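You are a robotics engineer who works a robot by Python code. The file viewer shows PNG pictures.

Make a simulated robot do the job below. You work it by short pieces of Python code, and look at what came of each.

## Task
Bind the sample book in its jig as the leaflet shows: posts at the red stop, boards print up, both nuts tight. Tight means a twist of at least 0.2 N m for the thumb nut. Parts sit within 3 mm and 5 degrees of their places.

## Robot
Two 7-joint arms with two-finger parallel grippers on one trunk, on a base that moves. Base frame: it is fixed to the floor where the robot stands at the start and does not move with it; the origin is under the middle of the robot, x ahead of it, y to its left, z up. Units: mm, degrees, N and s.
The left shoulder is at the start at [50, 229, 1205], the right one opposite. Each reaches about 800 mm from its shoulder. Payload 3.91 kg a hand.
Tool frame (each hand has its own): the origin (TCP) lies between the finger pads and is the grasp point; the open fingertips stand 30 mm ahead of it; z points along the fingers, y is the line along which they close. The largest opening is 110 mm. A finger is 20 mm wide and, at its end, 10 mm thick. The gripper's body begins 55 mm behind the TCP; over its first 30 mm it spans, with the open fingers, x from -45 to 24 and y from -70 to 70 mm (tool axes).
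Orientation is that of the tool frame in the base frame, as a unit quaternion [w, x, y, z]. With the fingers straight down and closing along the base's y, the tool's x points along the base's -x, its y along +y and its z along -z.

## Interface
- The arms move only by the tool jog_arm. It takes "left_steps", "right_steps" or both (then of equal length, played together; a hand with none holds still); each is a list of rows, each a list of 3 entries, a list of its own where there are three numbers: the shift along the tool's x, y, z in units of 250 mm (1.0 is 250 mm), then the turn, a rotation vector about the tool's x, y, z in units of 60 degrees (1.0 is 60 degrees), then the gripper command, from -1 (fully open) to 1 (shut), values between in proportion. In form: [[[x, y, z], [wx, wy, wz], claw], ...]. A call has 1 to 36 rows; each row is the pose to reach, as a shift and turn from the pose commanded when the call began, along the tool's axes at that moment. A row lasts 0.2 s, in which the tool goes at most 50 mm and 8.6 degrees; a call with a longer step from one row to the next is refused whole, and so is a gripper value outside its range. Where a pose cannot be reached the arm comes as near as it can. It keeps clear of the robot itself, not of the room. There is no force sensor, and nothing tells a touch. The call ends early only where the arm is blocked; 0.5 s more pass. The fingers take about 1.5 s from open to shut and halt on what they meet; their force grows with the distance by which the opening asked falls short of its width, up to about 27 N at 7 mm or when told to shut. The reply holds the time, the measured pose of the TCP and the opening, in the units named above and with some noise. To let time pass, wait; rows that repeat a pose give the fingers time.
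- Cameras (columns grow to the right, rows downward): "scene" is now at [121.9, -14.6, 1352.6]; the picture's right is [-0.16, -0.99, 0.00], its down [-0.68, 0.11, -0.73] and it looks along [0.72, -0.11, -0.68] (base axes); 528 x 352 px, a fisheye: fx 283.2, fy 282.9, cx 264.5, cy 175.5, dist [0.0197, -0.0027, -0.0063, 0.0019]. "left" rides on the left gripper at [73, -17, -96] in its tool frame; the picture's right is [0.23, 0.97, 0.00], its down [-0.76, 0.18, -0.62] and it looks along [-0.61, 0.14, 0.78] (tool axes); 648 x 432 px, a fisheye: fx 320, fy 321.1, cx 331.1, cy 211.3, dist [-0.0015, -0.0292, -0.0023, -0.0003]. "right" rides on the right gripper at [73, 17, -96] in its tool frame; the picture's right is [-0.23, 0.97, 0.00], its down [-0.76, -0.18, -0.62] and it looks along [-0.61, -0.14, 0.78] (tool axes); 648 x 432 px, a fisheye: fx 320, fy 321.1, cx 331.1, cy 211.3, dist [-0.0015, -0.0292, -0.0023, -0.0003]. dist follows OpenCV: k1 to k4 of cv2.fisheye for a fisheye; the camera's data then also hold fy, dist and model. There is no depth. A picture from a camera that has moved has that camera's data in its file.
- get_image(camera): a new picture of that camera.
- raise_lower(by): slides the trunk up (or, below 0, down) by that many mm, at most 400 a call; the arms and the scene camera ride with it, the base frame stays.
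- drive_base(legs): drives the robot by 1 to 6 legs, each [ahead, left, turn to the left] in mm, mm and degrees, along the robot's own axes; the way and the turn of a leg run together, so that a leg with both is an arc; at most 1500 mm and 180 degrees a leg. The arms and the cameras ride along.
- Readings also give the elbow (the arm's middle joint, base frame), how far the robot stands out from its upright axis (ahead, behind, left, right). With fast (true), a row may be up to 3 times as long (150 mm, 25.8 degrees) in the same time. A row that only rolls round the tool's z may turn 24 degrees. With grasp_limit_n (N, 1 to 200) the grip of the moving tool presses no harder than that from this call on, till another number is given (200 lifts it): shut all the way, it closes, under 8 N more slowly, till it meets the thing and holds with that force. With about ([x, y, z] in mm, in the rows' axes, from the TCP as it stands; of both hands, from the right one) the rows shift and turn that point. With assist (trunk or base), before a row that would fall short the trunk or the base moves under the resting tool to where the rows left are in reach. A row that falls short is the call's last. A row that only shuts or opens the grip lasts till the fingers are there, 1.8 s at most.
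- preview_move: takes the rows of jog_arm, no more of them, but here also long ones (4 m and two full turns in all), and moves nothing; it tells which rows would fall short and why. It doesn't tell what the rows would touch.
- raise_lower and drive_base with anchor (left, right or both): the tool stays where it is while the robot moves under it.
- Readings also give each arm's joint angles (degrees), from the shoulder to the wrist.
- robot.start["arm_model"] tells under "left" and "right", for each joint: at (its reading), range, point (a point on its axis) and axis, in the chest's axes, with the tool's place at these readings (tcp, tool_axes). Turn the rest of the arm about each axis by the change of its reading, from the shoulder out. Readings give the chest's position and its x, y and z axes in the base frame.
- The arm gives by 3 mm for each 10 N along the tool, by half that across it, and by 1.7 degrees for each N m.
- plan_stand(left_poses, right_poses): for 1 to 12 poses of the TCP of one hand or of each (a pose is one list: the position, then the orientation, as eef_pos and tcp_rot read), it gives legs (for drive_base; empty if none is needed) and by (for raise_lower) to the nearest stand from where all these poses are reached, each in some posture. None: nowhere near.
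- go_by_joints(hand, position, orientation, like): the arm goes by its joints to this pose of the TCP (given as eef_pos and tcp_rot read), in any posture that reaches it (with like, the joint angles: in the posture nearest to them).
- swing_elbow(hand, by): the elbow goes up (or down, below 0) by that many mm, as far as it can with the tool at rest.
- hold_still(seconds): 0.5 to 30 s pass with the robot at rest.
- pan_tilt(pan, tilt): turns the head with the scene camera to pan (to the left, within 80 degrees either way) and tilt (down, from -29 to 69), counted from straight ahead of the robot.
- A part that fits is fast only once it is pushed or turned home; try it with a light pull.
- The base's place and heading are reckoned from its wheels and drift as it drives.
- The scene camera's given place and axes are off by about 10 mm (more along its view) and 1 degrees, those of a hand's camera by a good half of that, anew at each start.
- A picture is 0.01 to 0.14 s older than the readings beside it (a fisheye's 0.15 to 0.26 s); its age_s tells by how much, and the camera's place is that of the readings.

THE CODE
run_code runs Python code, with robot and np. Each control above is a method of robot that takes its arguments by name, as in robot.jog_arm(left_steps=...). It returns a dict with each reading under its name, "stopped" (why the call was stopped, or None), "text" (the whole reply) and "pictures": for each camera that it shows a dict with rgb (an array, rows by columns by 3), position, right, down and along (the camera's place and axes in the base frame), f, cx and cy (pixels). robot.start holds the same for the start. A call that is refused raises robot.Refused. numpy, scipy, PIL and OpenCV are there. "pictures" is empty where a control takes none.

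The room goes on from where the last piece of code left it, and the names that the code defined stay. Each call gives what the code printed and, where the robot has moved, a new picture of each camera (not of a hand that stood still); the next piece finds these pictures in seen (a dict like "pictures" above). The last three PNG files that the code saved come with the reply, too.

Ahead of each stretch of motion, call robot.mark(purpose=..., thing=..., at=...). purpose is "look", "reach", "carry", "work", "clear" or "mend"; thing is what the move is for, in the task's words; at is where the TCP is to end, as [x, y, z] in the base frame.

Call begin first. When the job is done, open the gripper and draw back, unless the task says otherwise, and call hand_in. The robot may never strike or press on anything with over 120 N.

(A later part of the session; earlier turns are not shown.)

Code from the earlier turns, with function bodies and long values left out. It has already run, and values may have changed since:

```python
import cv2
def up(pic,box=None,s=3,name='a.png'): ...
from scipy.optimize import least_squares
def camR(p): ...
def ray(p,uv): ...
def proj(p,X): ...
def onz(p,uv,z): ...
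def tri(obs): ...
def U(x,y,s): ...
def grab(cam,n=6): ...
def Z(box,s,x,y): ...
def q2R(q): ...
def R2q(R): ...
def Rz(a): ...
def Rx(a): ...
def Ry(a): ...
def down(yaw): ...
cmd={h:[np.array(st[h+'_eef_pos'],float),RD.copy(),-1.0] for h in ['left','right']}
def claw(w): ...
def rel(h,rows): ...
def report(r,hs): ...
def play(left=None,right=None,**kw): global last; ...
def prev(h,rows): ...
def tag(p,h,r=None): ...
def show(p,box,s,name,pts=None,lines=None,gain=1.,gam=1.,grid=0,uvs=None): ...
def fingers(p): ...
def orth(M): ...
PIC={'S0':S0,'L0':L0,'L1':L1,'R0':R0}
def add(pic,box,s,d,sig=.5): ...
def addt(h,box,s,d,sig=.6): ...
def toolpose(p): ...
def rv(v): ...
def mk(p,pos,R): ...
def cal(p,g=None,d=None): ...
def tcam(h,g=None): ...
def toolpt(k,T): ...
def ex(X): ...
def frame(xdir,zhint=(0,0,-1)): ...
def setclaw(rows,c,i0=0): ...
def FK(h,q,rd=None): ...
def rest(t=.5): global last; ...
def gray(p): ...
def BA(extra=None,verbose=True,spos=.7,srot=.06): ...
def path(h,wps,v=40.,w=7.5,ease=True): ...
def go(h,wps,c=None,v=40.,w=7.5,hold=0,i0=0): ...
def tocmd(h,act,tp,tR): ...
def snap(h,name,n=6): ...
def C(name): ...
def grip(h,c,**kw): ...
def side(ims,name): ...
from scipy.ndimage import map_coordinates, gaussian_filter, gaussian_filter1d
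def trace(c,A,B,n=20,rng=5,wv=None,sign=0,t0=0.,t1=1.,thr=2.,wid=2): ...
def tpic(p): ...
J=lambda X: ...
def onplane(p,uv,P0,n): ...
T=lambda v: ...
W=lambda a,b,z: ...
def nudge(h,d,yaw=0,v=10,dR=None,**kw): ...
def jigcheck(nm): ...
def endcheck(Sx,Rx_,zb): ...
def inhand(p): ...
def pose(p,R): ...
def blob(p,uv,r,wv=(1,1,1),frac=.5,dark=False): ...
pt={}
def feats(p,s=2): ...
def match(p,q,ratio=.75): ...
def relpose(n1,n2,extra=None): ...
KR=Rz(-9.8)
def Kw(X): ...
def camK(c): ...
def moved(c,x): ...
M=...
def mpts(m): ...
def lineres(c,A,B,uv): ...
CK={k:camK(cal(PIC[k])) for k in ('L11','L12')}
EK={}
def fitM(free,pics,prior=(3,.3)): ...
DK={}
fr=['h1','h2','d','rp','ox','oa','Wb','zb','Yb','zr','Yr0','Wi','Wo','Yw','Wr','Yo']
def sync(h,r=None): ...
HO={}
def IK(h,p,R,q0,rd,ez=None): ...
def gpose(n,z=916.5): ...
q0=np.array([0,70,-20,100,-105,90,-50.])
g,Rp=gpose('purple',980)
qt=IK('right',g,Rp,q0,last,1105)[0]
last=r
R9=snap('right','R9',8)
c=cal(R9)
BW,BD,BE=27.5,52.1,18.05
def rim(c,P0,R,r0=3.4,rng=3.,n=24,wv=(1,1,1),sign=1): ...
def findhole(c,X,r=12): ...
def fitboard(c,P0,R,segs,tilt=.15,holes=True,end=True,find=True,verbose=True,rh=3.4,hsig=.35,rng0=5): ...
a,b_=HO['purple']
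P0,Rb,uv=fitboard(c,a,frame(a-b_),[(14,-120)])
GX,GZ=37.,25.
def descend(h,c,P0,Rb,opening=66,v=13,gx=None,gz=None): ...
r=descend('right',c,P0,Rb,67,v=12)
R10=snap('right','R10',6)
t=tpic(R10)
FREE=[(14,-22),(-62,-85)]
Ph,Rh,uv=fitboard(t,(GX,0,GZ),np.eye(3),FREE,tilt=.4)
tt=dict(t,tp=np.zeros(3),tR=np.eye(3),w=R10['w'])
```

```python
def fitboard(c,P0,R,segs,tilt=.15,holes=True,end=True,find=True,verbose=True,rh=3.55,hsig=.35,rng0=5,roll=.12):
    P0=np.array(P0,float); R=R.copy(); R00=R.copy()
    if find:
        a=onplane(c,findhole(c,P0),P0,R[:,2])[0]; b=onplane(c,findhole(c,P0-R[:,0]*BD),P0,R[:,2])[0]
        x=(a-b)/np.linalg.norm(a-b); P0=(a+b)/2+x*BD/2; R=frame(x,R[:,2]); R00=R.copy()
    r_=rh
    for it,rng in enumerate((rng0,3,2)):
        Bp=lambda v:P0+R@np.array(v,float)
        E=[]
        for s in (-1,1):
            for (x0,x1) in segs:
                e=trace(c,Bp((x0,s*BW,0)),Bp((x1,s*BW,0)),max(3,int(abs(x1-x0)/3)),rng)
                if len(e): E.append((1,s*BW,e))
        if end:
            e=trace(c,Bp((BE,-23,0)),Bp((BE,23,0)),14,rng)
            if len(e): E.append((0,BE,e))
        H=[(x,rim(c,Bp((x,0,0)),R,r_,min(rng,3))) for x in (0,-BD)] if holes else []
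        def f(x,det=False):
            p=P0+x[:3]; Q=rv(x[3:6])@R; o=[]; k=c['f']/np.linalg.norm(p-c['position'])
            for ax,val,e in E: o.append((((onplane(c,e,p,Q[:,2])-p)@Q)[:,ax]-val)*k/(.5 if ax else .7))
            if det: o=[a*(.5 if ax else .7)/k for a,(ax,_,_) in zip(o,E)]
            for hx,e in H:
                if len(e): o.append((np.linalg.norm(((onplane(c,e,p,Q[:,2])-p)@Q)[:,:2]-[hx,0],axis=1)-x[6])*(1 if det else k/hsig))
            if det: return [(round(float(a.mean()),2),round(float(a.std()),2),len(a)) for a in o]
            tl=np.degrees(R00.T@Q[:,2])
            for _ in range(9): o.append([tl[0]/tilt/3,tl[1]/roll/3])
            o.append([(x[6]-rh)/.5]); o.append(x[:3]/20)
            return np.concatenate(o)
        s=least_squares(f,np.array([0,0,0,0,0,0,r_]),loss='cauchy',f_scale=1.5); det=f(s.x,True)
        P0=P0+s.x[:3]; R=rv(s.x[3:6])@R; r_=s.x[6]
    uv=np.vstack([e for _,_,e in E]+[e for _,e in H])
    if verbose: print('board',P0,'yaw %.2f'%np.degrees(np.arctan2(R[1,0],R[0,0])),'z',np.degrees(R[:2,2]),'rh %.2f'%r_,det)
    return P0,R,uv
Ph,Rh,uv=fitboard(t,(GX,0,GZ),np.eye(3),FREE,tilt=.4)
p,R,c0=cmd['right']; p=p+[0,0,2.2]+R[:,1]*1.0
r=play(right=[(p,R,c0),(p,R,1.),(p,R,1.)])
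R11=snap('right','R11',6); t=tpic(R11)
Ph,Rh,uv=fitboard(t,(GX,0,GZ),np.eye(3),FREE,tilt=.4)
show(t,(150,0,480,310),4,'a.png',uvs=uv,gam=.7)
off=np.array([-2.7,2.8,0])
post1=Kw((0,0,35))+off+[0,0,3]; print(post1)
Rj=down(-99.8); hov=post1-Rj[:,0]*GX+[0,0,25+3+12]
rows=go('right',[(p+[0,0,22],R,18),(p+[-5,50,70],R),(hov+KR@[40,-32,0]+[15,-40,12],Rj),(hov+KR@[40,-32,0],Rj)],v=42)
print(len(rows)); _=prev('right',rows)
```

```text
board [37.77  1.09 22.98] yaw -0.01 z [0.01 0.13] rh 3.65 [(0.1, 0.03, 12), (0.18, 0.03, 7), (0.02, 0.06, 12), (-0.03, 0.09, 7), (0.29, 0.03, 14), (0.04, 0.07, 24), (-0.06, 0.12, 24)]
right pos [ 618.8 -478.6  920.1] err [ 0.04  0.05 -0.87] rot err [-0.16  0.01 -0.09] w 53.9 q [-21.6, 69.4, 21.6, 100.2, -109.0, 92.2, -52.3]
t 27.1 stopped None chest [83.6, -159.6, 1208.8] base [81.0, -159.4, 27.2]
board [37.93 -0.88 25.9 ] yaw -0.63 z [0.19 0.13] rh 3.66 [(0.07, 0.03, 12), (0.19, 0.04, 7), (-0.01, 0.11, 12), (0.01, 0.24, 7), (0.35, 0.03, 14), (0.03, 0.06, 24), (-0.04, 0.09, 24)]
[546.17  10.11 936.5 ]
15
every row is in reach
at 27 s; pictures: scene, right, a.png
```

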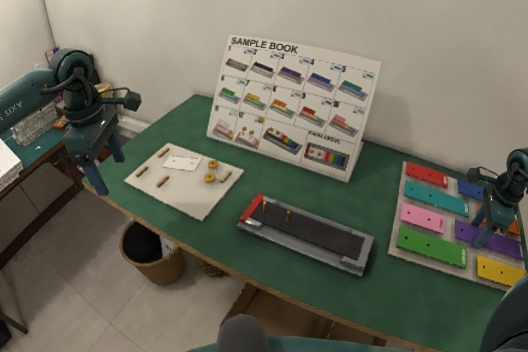

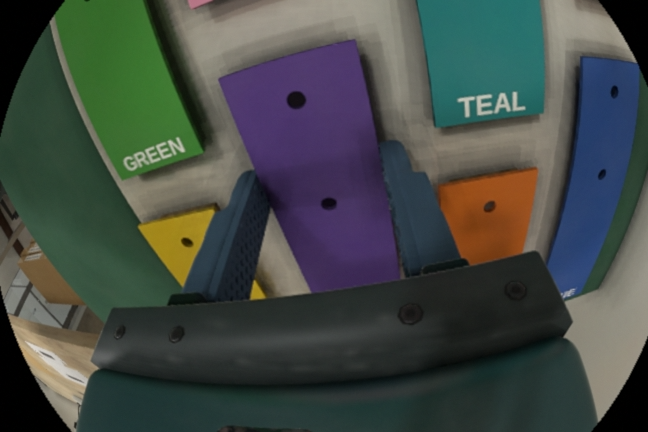

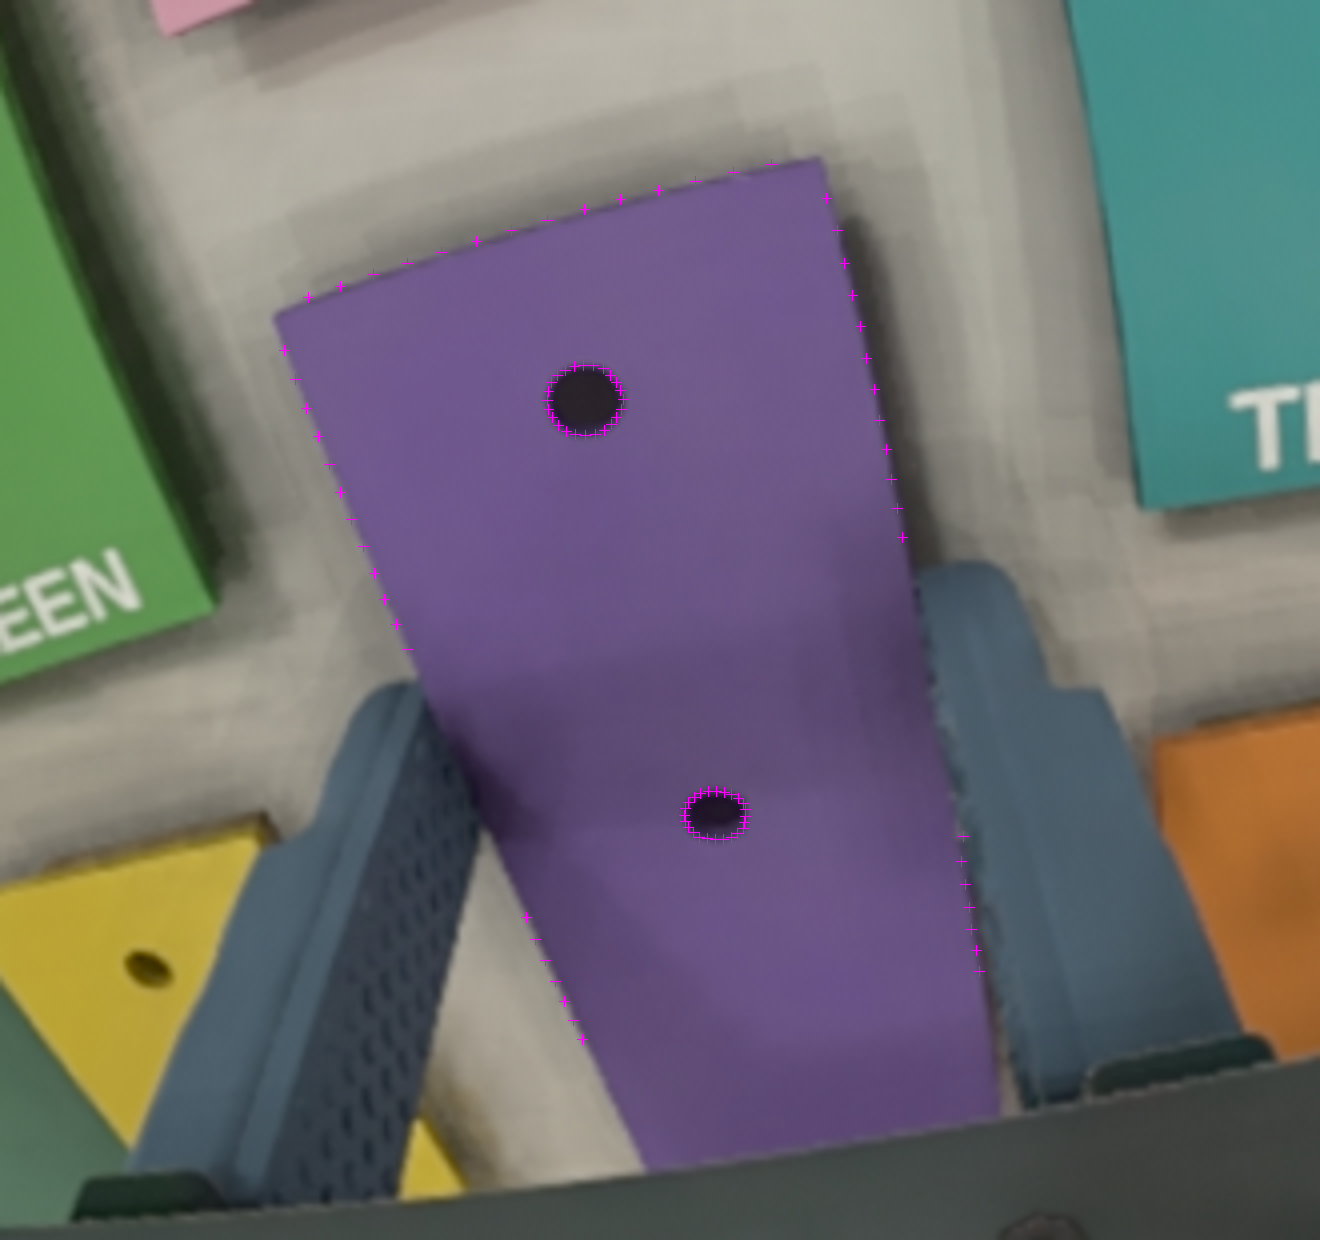

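```python
robot.mark(purpose='carry',thing='purple board',at=[float(hov[0]),float(hov[1]),932])
r=play(right=rows)
R12=snap('right','R12',8); t=tpic(R12)
Ph,Rh,uv=fitboard(t,Ph,Rh,[(14,-22)],tilt=.6,find=False)
ck=camK(cal(R12)); 
show(ck,(100,0,480,310),4,'a.png',uvs=uv,gam=.7,pts=[v+KR.T@(off+[0,0,3]) for k,v in mpts(M).items() if k[0] in 'tcwro'])
```

```text
right pos [573.7 -63.7 976.9] err [-0.15  0.99  0.4 ] rot err [-0.24  0.1  -0.18] w 53.9 q [67.9, 32.2, -67.7, 95.1, -108.0, 101.4, 4.6]
t 30.5 stopped None chest [83.6, -158.4, 1209.9] base [81.0, -159.4, 27.2]
board [38.17 -0.8  25.57] yaw -0.68 z [0.45 0.13] rh 3.78 [(-0.0, 0.06, 12), (-0.03, 0.06, 12), (0.16, 0.1, 14), (-0.01, 0.11, 24), (0.08, 0.22, 24)]
at 30 s; pictures: scene, right, a.png
```

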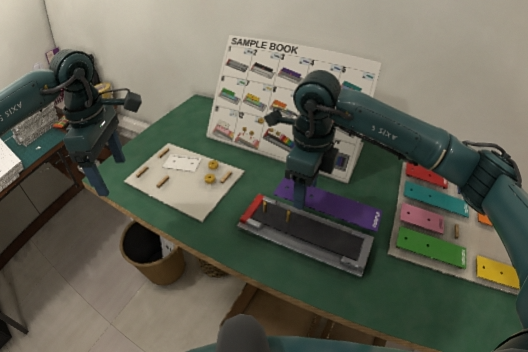

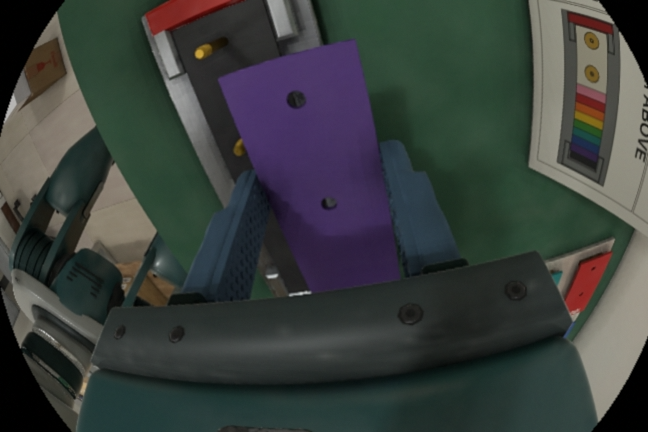

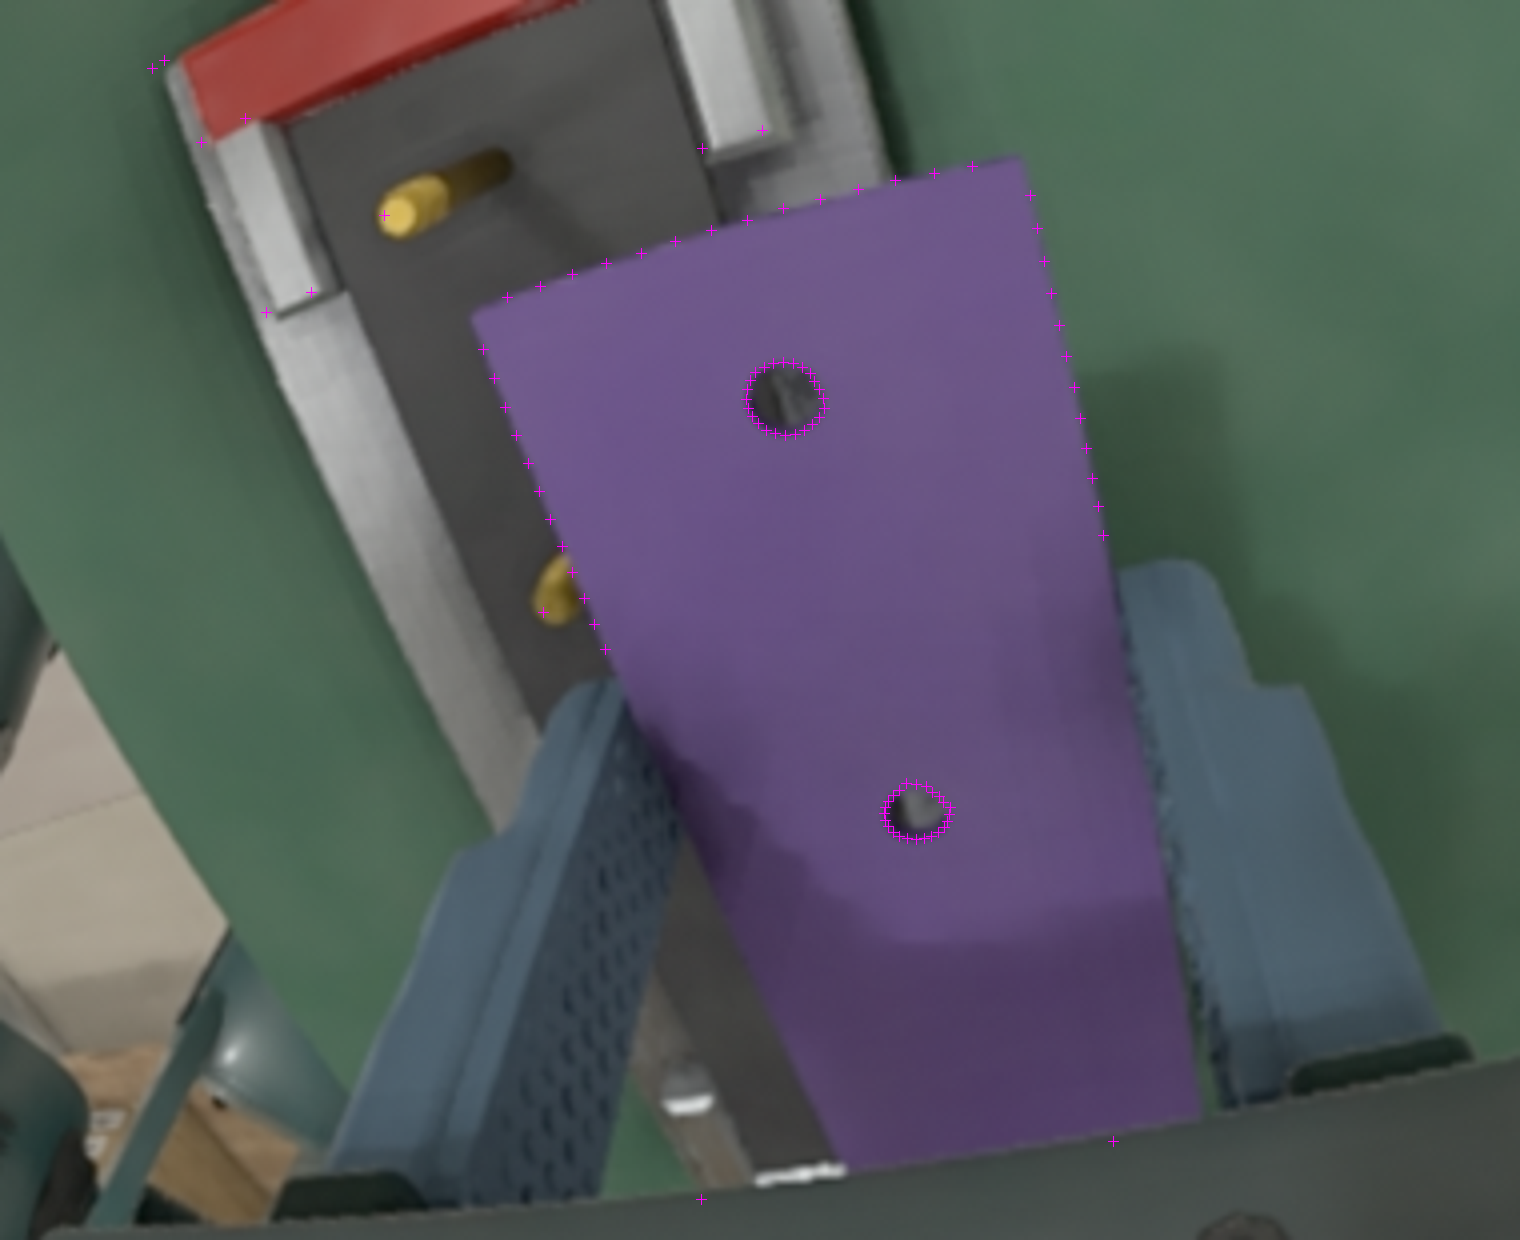

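```python
M.update(Yro=38.4,Yri=20.,Wro=40.2)
_mp=mpts
def mpts(m):
    P=_mp(m); Rj=Rz(m['oa']); j=lambda x,y,z:Rj@np.array([x+m['ox'],y,z])
    for s,n in ((1,'F'),(-1,'N')):
        P['x'+n]=j(s*m['Wro'],m['Yro'],m['zr']-2); P['y'+n]=j(s*m['Wro'],m['Yr0'],m['zr']-2)
    return P
def bandmask(p,Ph=None,Rh=None,L=260):
    """pixels hidden by the gripper and the held board"""
    t=tcam(p['h']); m=np.zeros((432,648),np.uint8); w=p['w']/2
    def hull(V): cv2.fillConvexPoly(m,cv2.convexHull(proj(t,np.array(V,float)).round().astype(np.int32)),1)
    for s in (-1,1):
        hull([(x,s*(w+y),z) for x in (-10.5,10.5) for y in (0,11) for z in (30.5,0)])
        hull([(x,s*(w+y),z) for x in (-11,11) for y in (0,19) for z in (5,-56)])
    edge=proj(t,np.array([(24,y,-55) for y in np.linspace(-75,75,16)],float))
    cv2.fillPoly(m,[np.vstack([edge,[(648,edge[-1,1]),(648,432),(0,432),(0,edge[0,1])]]).round().astype(np.int32)],1)
    if Ph is not None:
        V=[(x,-BW,0) for x in np.linspace(BE,-120,20)]+[(x,BW,0) for x in np.linspace(-120,BE,20)]+[(BE,y,0) for y in np.linspace(BW,-BW,8)]
        cv2.fillPoly(m,[proj(t,Ph+np.array(V)@Rh.T).round().astype(np.int32)],1)
    return m
def vtrace(c,dist,A,B,n,rng,wv=None,sign=0,mar=3.5,t0=0,t1=1,wid=2):
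    out=[]
    for t_ in np.linspace(t0,t1,n):
        u=proj(c,A+(B-A)*t_); 
        if not(3<u[0]<644 and 3<u[1]<428) or dist[int(round(u[1])),int(round(u[0]))]<mar+rng*.6: continue
        e=trace(c,A,B,1,rng,wv,sign,t_,t_,wid=wid)
        if len(e): out.append(e[0])
    return np.array(out).reshape(-1,2)
k='R12'; CK[k]=camK(cal(R12)); b=(100,0)
pt[k,'t1']=blob(R12,Z(b,4,397,216),6.5,(0,.3,1))[0]
for n,xy in dict(rNo=(214,142),rNi=(258,121),wNo=(283,308),wNi=(326,288),wFi=(709,153),wFo=(772,133),cN=(166,68)).items(): pt[k,n]=np.array(Z(b,4,*xy))
DK[k]=np.concatenate([-KR.T@(off+[0,0,3]),[0,0,0]])
D=fitM([],[k]); 
dist=cv2.distanceTransform(1-bandmask(R12,Ph,Rh),cv2.DIST_L2,5)
for it in range(2):
    c=moved(CK[k],DK[k]); P=mpts(M)
    EK[k,'cN','cN2']=vtrace(c,dist,P['cN'],P['cN2'],50,3,(1,0,0),t0=.1,t1=.6)
    EK[k,'cF','cF2']=vtrace(c,dist,P['cF'],P['cF2'],70,3,(1,0,0),t0=.02,t1=.6)
    EK[k,'bN0','bN1']=vtrace(c,dist,P['bN0'],P['bN1'],50,2,(1,1,1),t0=.14,t1=.6)
    EK[k,'bF0','bN0']=vtrace(c,dist,P['bF0'],P['bN0'],16,2,(-.5,1,0),t0=.08,t1=.92)
    EK[k,'rFi','rNi']=vtrace(c,dist,P['rFi'],P['rNi'],16,1.5,(1,1,1),t0=.08,t1=.92)
    D=fitM([],[k])
for d_ in D: print(*d_)
c=moved(CK[k],DK[k]); print('cam in K',c['position'])
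show(c,(130,0,340,170),7,'a.png',gam=.7,pts=list(mpts(M).values()),uvs=np.vstack([v for kk,v in EK.items() if kk[0]==k]))
```

```text
cost 15.07091242645935 24
{}
{'R12': array([ 3.86, -1.75, -0.71,  0.04,  0.38, -0.  ])}
cost 68.5475006893783 133
{}
{'R12': array([ 2.28, -2.6 , -2.75,  0.35,  0.16, -0.05])}
cost 68.76432432395089 131
{}
{'R12': array([ 2.28, -2.6 , -2.76,  0.35,  0.16, -0.05])}
R12 t1 [0.1 0.1]
R12 rNo [-0.4  0.1]
R12 rNi [-0.3 -0.5]
R12 wNo [-1.4  1.3]
R12 wNi [-1.1  1.3]
R12 wFi [ 1.2 -0.6]
R12 wFo [0.6 0.1]
R12 cN [-0.7  0.2]
R12 cNcN2 [0.05 0.17]
R12 cFcF2 [-0.11  0.15]
R12 bN0bN1 [0.   0.11]
R12 bF0bN0 [0.45 0.51]
R12 rFirNi [-0.46  0.06]
cam in K [ 61.34   4.75 169.88]
at 30 s; pictures: a.png
```

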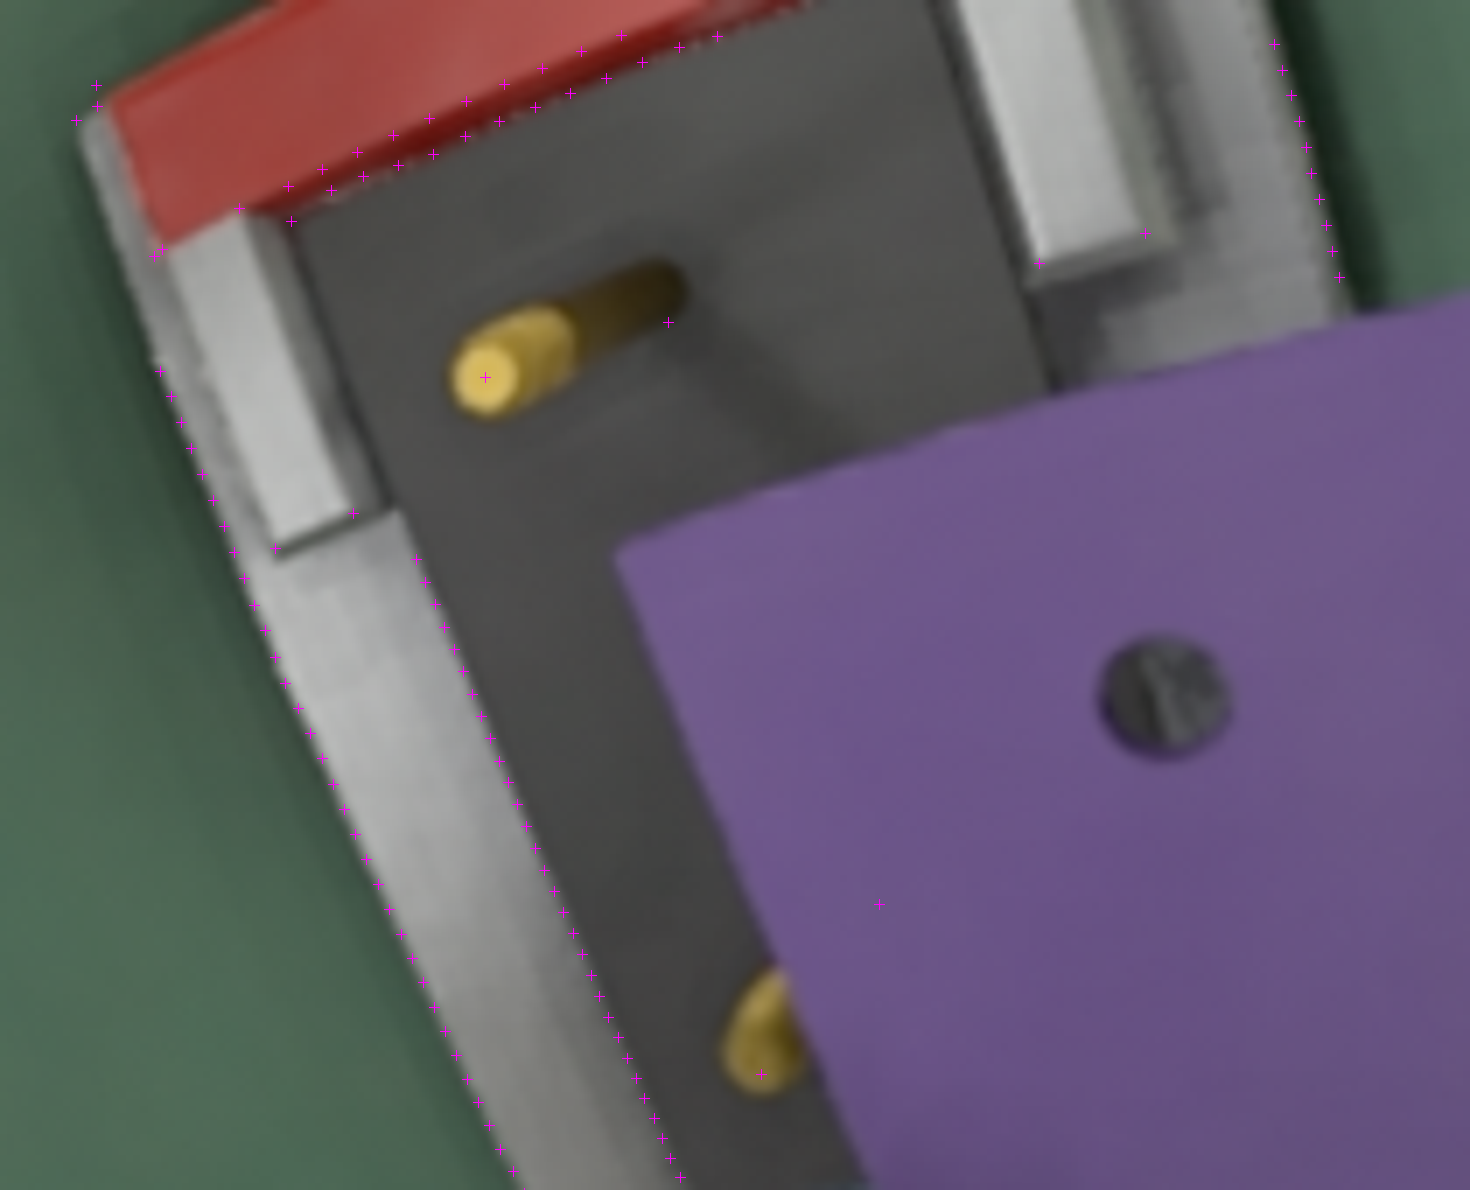

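```python
b=(130,0)
for n,xy in dict(wNo=(280,545),wNi=(352,511),wFi=(1037,262),wFo=(1141,231),t2=(762,1064)).items(): pt[k,n]=np.array(Z(b,7,*xy))
D=fitM(fr+['e0'],['L11','L12','R12'])
for d_ in D:
    if d_[0]=='R12' or d_[1][0]=='t': print(*d_)
def board_in(cK,h,Ph,Rh):
    t=tcam(h); Q=camR(cK)@camR(t).T; o=cK['position']-Q@t['position']
    return o+Q@Ph,Q@Rh,o,Q
def offsets(cK,h,Ph,Rh,flip=False):
    h1,Q,o,Qt=board_in(cK,h,Ph,Rh); h2=h1-Q[:,0]*BD
    if flip: h1,h2=h2,h1
    mid=(h1+h2)/2; d=h1-h2; yaw=np.degrees(np.arctan2(-d[0],d[1]))
    print('hole1',h1,'hole2',h2,'yaw %.2f'%yaw,'tilt',np.degrees(Q[:2,2]))
    return mid,yaw,o,Q
c=moved(CK[k],DK[k]); mid,yaw,o,Q=offsets(c,'right',Ph,Rh)
def align(h,mid,yaw,o,z,dz=0):
    """command that puts the holes' midpoint over the posts' midpoint, top face at height z"""
    tgt=np.array([0,-M['d']/2,z]); on=tgt+Rz(-yaw)@(o-mid)
    return cmd[h][0]+KR@(on-o),Rz(-yaw)@cmd[h][1]
tp,tR=align('right',mid,yaw,o,42.5); print(tp-cmd['right'][0])
m_=tp.copy(); m_[2]=cmd['right'][0][2]-2; m_[:2]=tp[:2]+.25*(cmd['right'][0]-tp)[:2]
r=play(right=go('right',[(m_,tR,22),(tp,tR,10)]))
R13=snap('right','R13',8); t=tpic(R13)
show(R13,(170,0,470,260),5,'a.png',gam=.7)
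side([show(R13,(276,80,316,120),16,None,gam=.6),show(R13,(309,183,349,223),16,None,gam=.6)],'b.png')
```

```text
cost 118.39400260323296 392
{'h1': (35.27, 0.25), 'h2': (34.69, 0.31), 'd': (51.74, 0.16), 'rp': (2.62, 0.17), 'ox': (-0.95, 0.09), 'oa': (0.09, 0.06), 'Wb': (49.93, 0.13), 'zb': (-11.81, 0.35), 'Yb': (38.17, 0.37), 'zr': (1.46, 0.2), 'Yr0': (20.8, 0.18), 'Wi': (29.83, 0.12), 'Wo': (37.84, 0.14), 'Yw': (-7.48, 0.18), 'Wr': (40.02, 0.19), 'Yo': (35.89, 0.35), 'e0': (18.03, 0.16)}
{'L11': array([-0.75, -0.71, -4.37,  0.15,  0.2 ,  0.03]), 'L12': array([ 0.08,  1.36, -2.02,  0.06,  0.28,  0.12]), 'R12': array([ 1.96, -2.08, -2.72,  0.15,  0.07,  0.06])}
L11 t1 [0. 0.]
L11 t2 [-0.1 -0.1]
L12 t1 [-0.   0.1]
L12 t2 [-0.1 -0. ]
R12 t1 [ 0.1 -0. ]
R12 rNo [-0.3  0.3]
R12 rNi [-0.3 -0.3]
R12 wNo [-0.7  0.2]
R12 wNi [0.  0.2]
R12 wFi [0.1 0.2]
R12 wFo [0.2 0.4]
R12 cN [-0.8  0.1]
R12 t2 [-0.   0.1]
R12 cNcN2 [0.03 0.16]
R12 cFcF2 [-0.09  0.15]
R12 bN0bN1 [0.03 0.11]
R12 bF0bN0 [0.19 0.49]
R12 rFirNi [-0.16  0.03]
hole1 [ 37.74 -29.5   49.84] hole2 [ 38.23 -81.59  49.57] yaw 0.54 tilt [0.1 0.3]
[-32.49  35.72  -7.2 ]
right pos [541.3 -28.4 970.1] err [-0.05  0.57  0.8 ] rot err [-0.09 -0.07 -0.05] w 53.9 q [67.5, 26.2, -69.4, 95.2, -109.4, 101.6, 11.0]
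t 31.7 stopped None chest [83.6, -158.4, 1209.9] base [81.0, -159.4, 27.2]
at 32 s; pictures: scene, right, a.png, b.png
```

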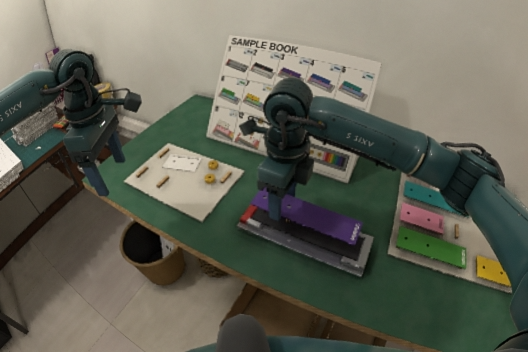

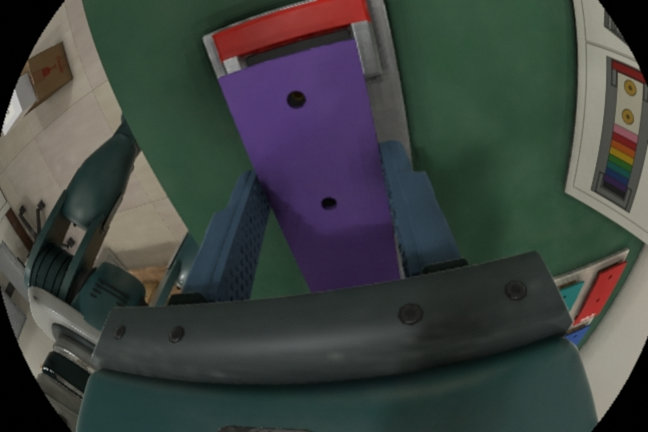

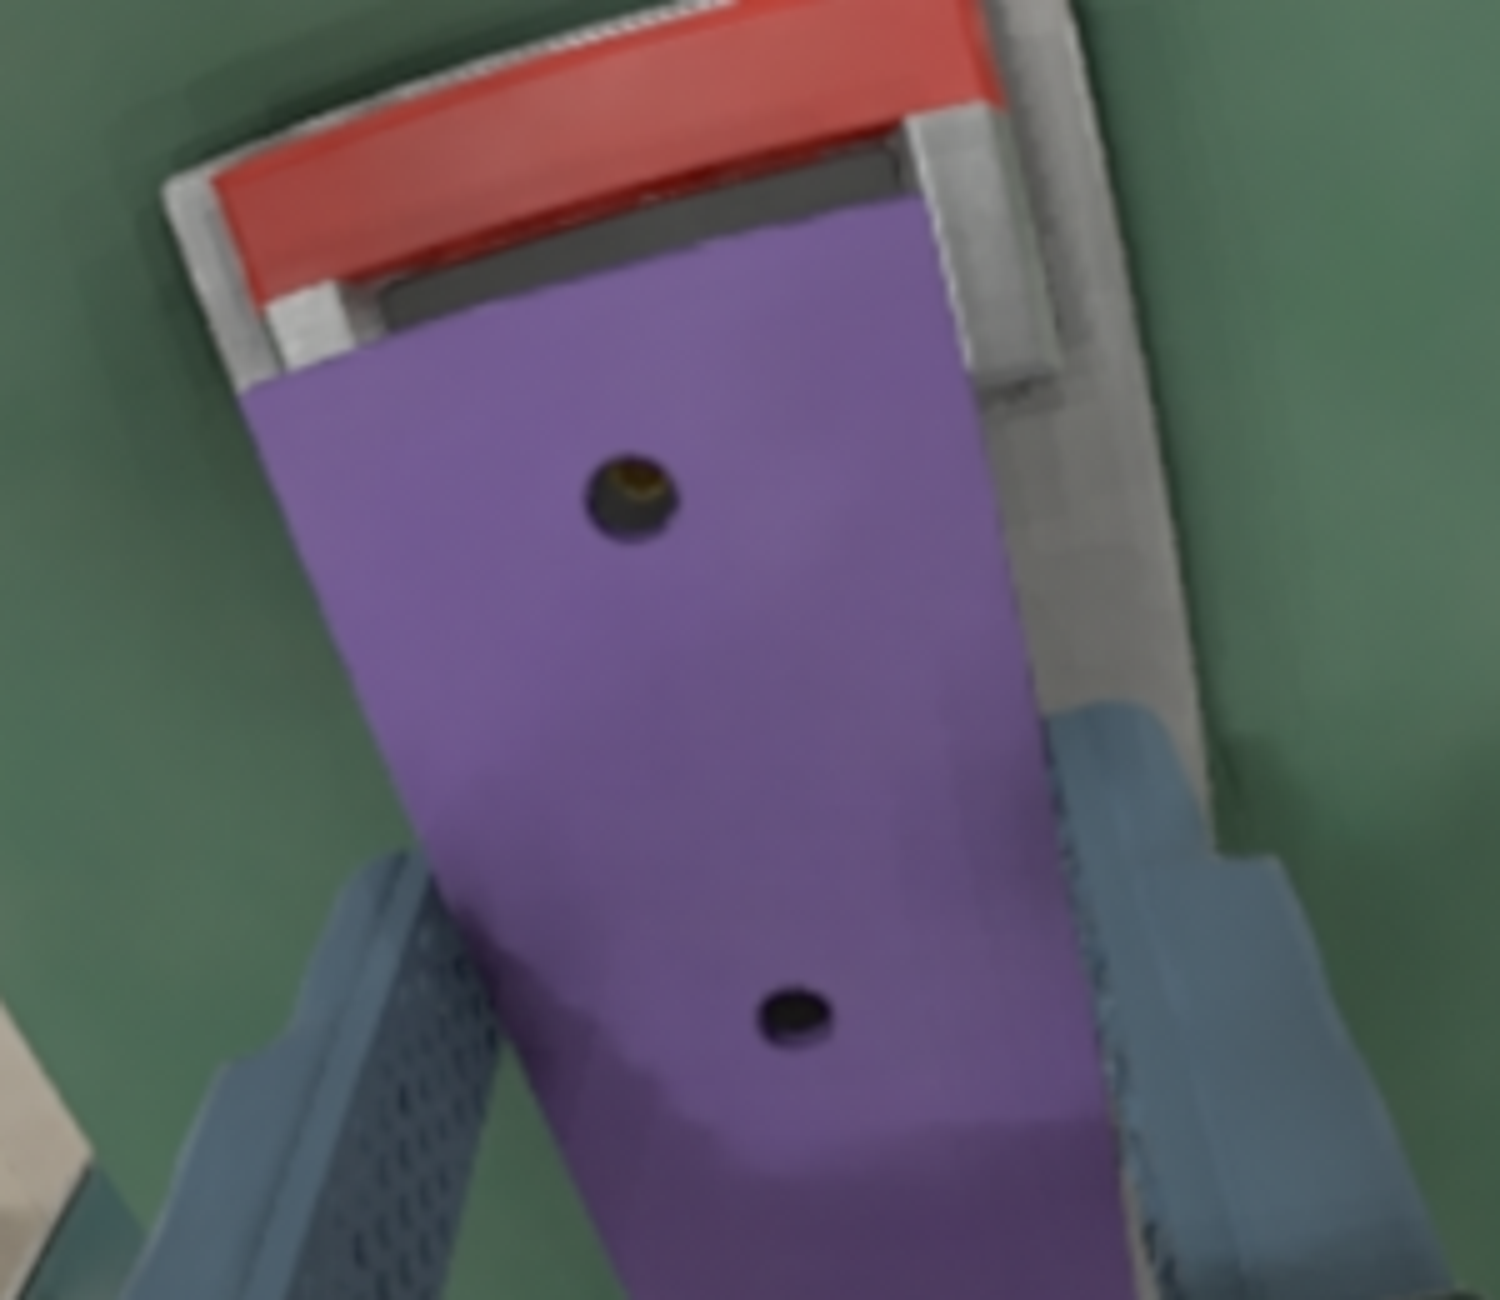

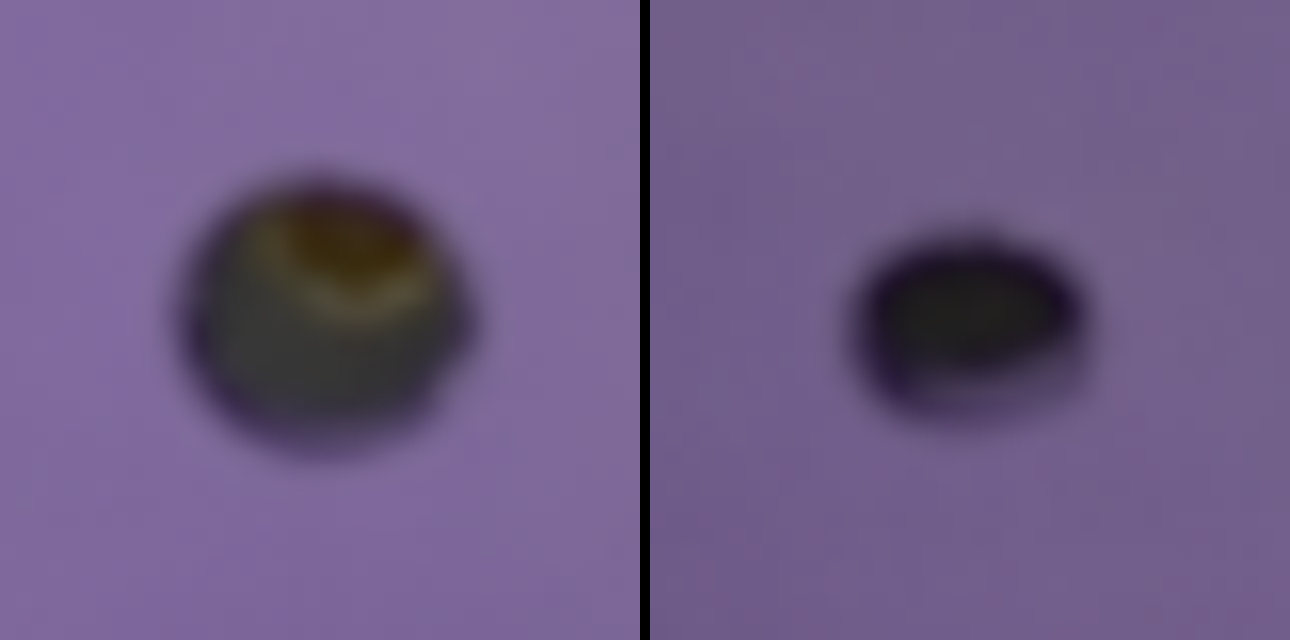

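```python
RED=(1,-.6,-.4)
JE=[('cF','cF2',(1,0,0),.03,.55,60,3),('cN','cN2',(1,0,0),.012,.5,70,3),('cF','cN',(1,-1,.5),.05,.95,22,2),
    ('rFi','rNi',(0,.5,.5),.08,.92,16,1.5),('rFi','rFo',RED,.25,.75,4,2.5),('rNi','rNo',RED,.25,.75,4,2.5),
    ('bF0','bN0',RED,.08,.92,16,1.5),('xF','yF',RED,.2,.8,6,2.5),('xN','yN',RED,.2,.8,6,2.5),('xF','xN',RED,.06,.94,18,2.5)]
JOFF={}
def jigpose(name,Ph=None,Rh=None,d0=None,use=None,verbose=True,tilt=.2,rngs=(3,1.5,1),extra=None,hide=None,zs=3.):
    p=PIC[name]; c0=camK(cal(p)); CK[name]=c0; P=mpts(M); x=np.array(d0,float); x00=x.copy()
    m=bandmask(p,Ph,Rh)
    for it,g in enumerate(rngs):
        c=moved(c0,x); E={}; m2=m.copy()
        if hide is not None:
            cv2.fillConvexPoly(m2,cv2.convexHull(proj(c,np.array([(s*28,y,z) for s in (-1,1) for y in np.linspace(18.5,-100,8) for z in (2,hide)],float)).round().astype(np.int32)),1)
        dist=cv2.distanceTransform(1-m2,cv2.DIST_L2,5)
        for a,b_,wv,t0,t1,n,rng in JE:
            if use and a+b_ not in use: continue
            if it==0 and g>2 and a+b_ not in ('cFcF2','cNcN2','rFirFo','rNirNo','xFyF','xNyN','xFxN'): continue
            e=vtrace(c,dist,P[a],P[b_],n,rng*g,wv,t0=t0,t1=t1,mar=2,wid=1 if n<8 else 2)
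            if len(e): E[a,b_]=e
        def f(x,det=False):
            c=moved(c0,x); o=[]
            for (a,b_),e in E.items():
                r_=lineres(c,P[a],P[b_],e)-JOFF.get(a+b_,0); o.append(r_ if det else r_/.4/max(1,(len(e)/8))**.5)
            if det: return {a+b_:(round(float(np.median(r_)),2),round(float(r_.std()),2),len(r_)) for (a,b_),r_ in zip(E,o)}
            if extra:
                for n_,uv in extra.items(): o.append((proj(c,P[n_])-uv)/.12)
            for _ in range(9): o.append((x[3:5]-TILT[p['h']])/tilt/3)
            o.append([x[5]/1.]); o.append((x[:3]-x00[:3])/np.array([10,10,zs]))
            return np.concatenate(o)
        s=least_squares(f,x,loss='cauchy',f_scale=1.5); x=s.x
    DK[name]=x; det=f(x,True)
    if verbose: print('jig',x,'+-',np.sqrt(np.diag(np.linalg.inv(s.jac.T@s.jac)))[:3],det)
    c=moved(c0,x); c['uvs']=np.vstack(list(E.values())); c['det']=det
    return c
TILT={'right':np.array([.15,.07]),'left':np.array([.1,.24])}
Ph,Rh,uv=fitboard(t,Ph,Rh,[(14,-22)],tilt=.6,find=False)
c=jigpose('R13',Ph,Rh,DK['R12'])
mid,yaw,o,Q=offsets(c,'right',Ph,Rh)
def ring(P,r,z=None): return [P+np.array([r*np.cos(a),r*np.sin(a),0]) for a in np.linspace(0,2*np.pi,25)]
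def holeview(c,name,s=16):
    P=mpts(M); ims=[]
    for n in ('t1','t2'):
        u=proj(c,P[n]); ims.append(show(c,(u[0]-20,u[1]-18,u[0]+20,u[1]+22),s,None,gam=.55,lines=[ring(P[n],2.0)]))
    side(ims,name)
show(c,(170,0,470,260),5,'a.png',gam=.7,uvs=c['uvs'],pts=list(mpts(M).values())); holeview(c,'b.png')
```

```text
board [38.15 -0.82 25.58] yaw -0.61 z [0.32 0.15] rh 3.65 [(0.02, 0.05, 12), (-0.01, 0.26, 12), (0.14, 0.1, 14), (0.02, 0.07, 24), (-0.02, 0.08, 24)]
jig [ 2.04  0.06 -1.21  0.09 -0.02 -0.39] +- [0.67 0.58 0.35] {'cFcF2': (-0.09, 0.25, 39), 'cNcN2': (0.27, 0.04, 11), 'cFcN': (0.46, 0.82, 5), 'rFirNi': (0.34, 0.23, 3), 'rFirFo': (-3.01, 0.01, 4), 'xFyF': (0.52, 0.02, 3), 'xNyN': (-0.96, 0.19, 6), 'xFxN': (-0.36, 0.16, 10)}
hole1 [ 0.08  2.01 44.65] hole2 [ -0.26 -50.09  44.42] yaw -0.37 tilt [0.26 0.26]
at 32 s; pictures: a.png, b.png
```

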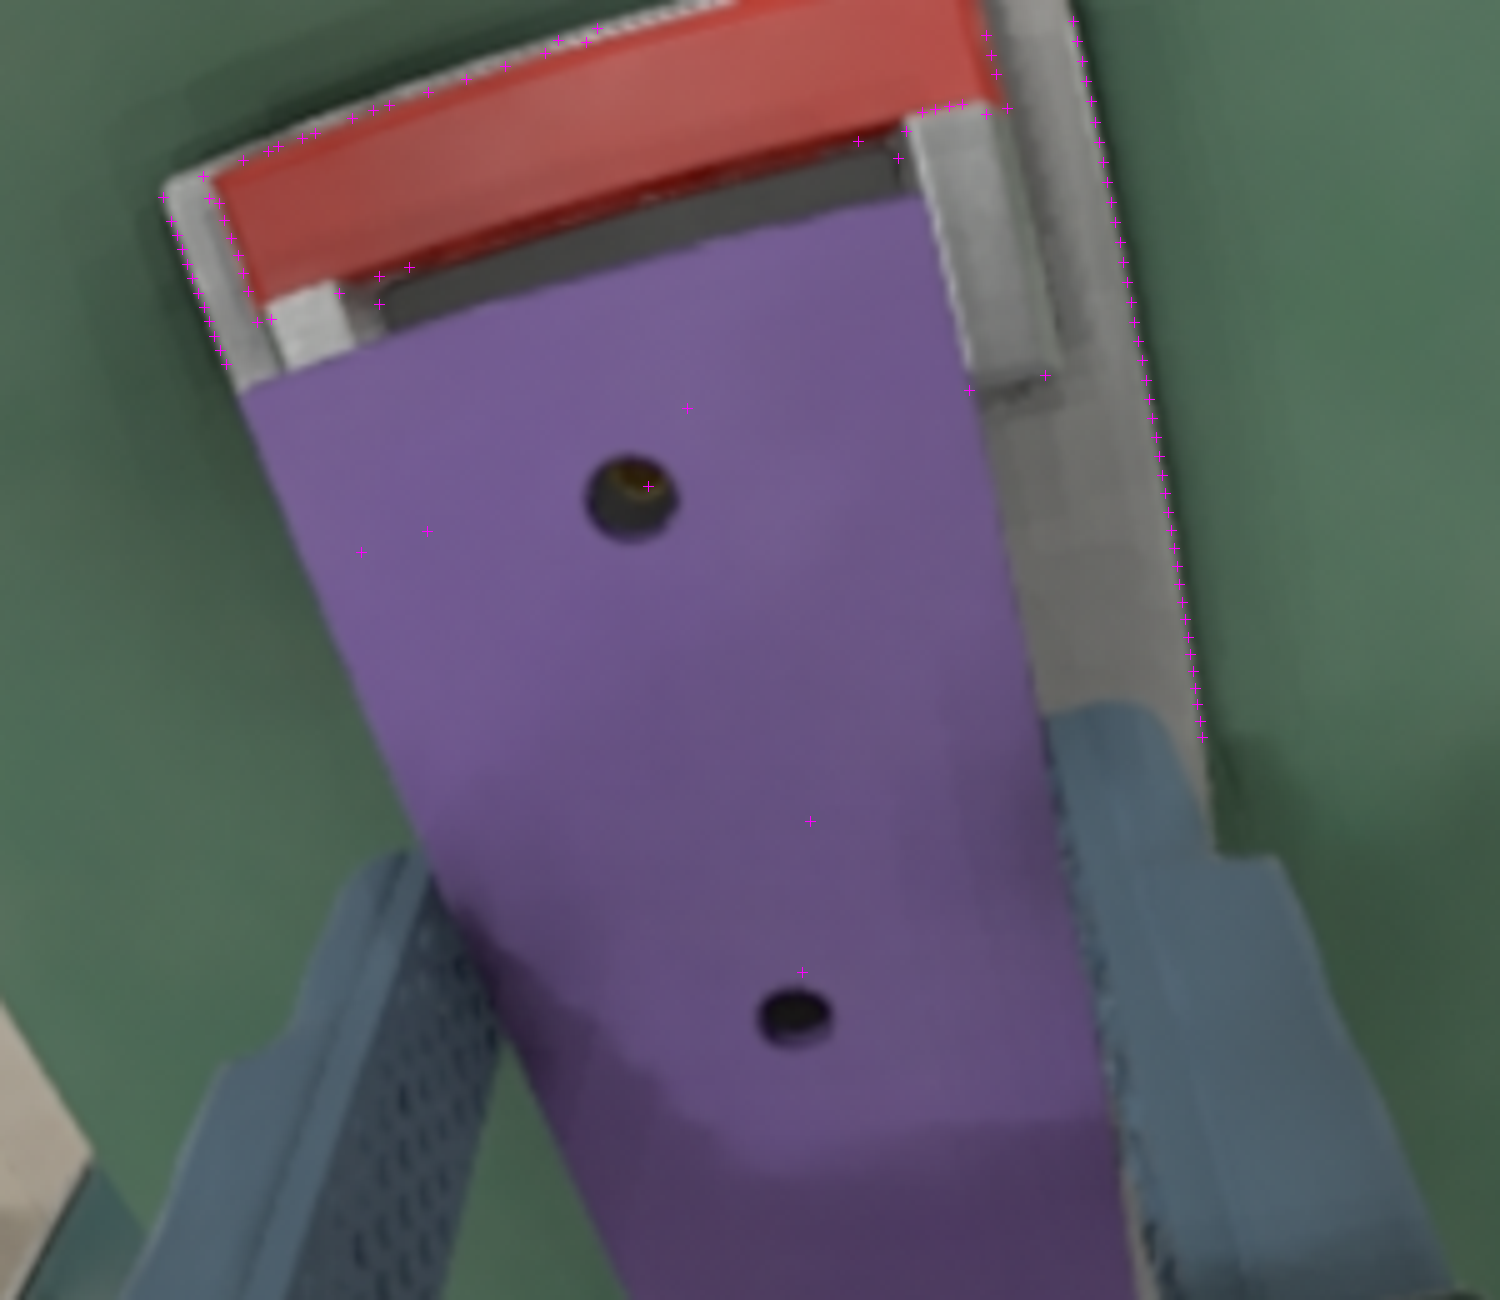

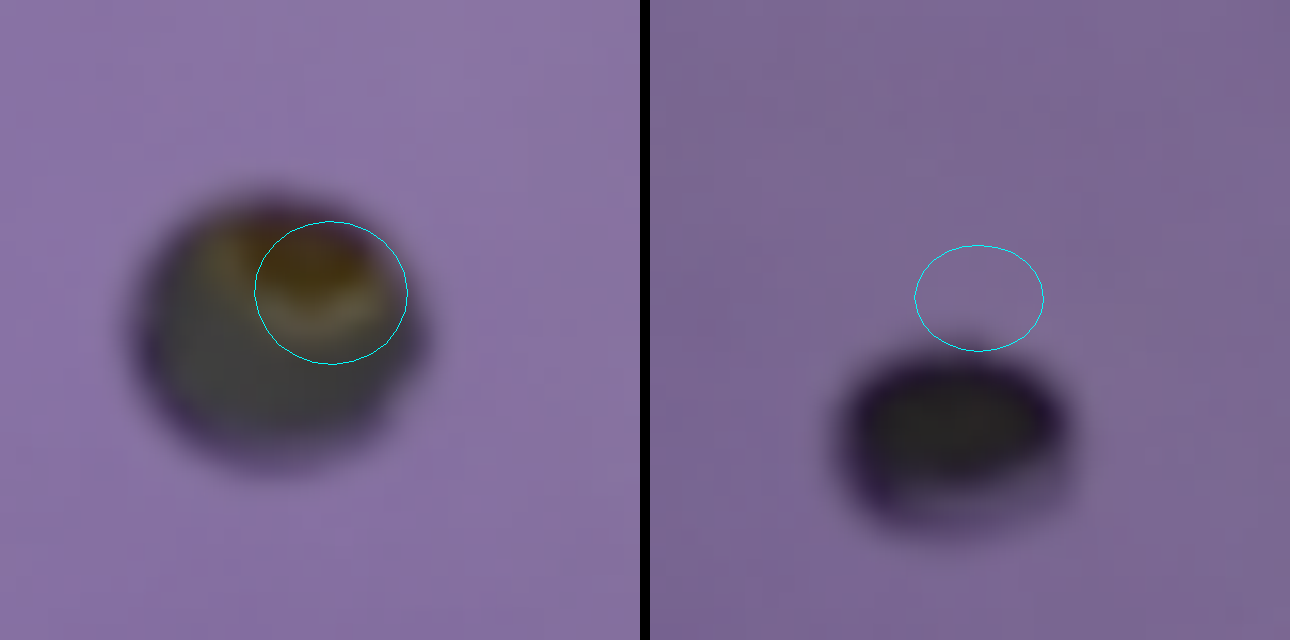

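```python
M['Yro']=36.3; M['Wro']=39.9
use=['cFcF2','cNcN2','rFirFo','rNirNo','rFirNi','bF0bN0']
c=jigpose('R13',Ph,Rh,DK['R12'],use=use,rngs=(2.1,1.3,1))
mid,yaw,o,Q=offsets(c,'right',Ph,Rh)
c=jigpose('R13',Ph,Rh,DK['R13'],rngs=(1.3,1))
mid,yaw,o,Q=offsets(c,'right',Ph,Rh)
show(c,(170,0,470,260),5,'a.png',gam=.7,uvs=c['uvs'],pts=list(mpts(M).values())); holeview(c,'b.png')
```

```text
jig [ 2.12 -1.74 -2.03  0.13  0.07 -0.13] +- [0.66 0.56 0.3 ] {'cFcF2': (0.01, 0.09, 38), 'cNcN2': (-0.0, 0.05, 12), 'rFirNi': (-0.05, 0.08, 16), 'rFirFo': (0.01, 0.02, 4), 'rNirNo': (-0.01, 0.04, 4), 'bF0bN0': (0.08, 0.46, 15)}
hole1 [ 0.14  0.2  43.84] hole2 [  0.03 -51.9   43.56] yaw -0.11 tilt [0.17 0.31]
jig [ 1.87 -2.19 -1.51  0.3  -0.02 -0.16] +- [0.6  0.55 0.26] {'cFcF2': (-0.07, 0.12, 38), 'cNcN2': (0.22, 0.06, 12), 'cFcN': (-0.33, 0.31, 9), 'rFirNi': (-0.05, 0.08, 16), 'rFirFo': (0.04, 0.02, 4), 'rNirNo': (0.04, 0.04, 4), 'bF0bN0': (0.06, 0.46, 15), 'xFyF': (0.27, 0.02, 3), 'xNyN': (-0.39, 0.12, 6), 'xFxN': (0.23, 0.11, 11)}
hole1 [ 0.05  0.11 44.22] hole2 [ -0.08 -51.98  43.79] yaw -0.14 tilt [0.26 0.47]
at 32 s; pictures: a.png, b.png
```

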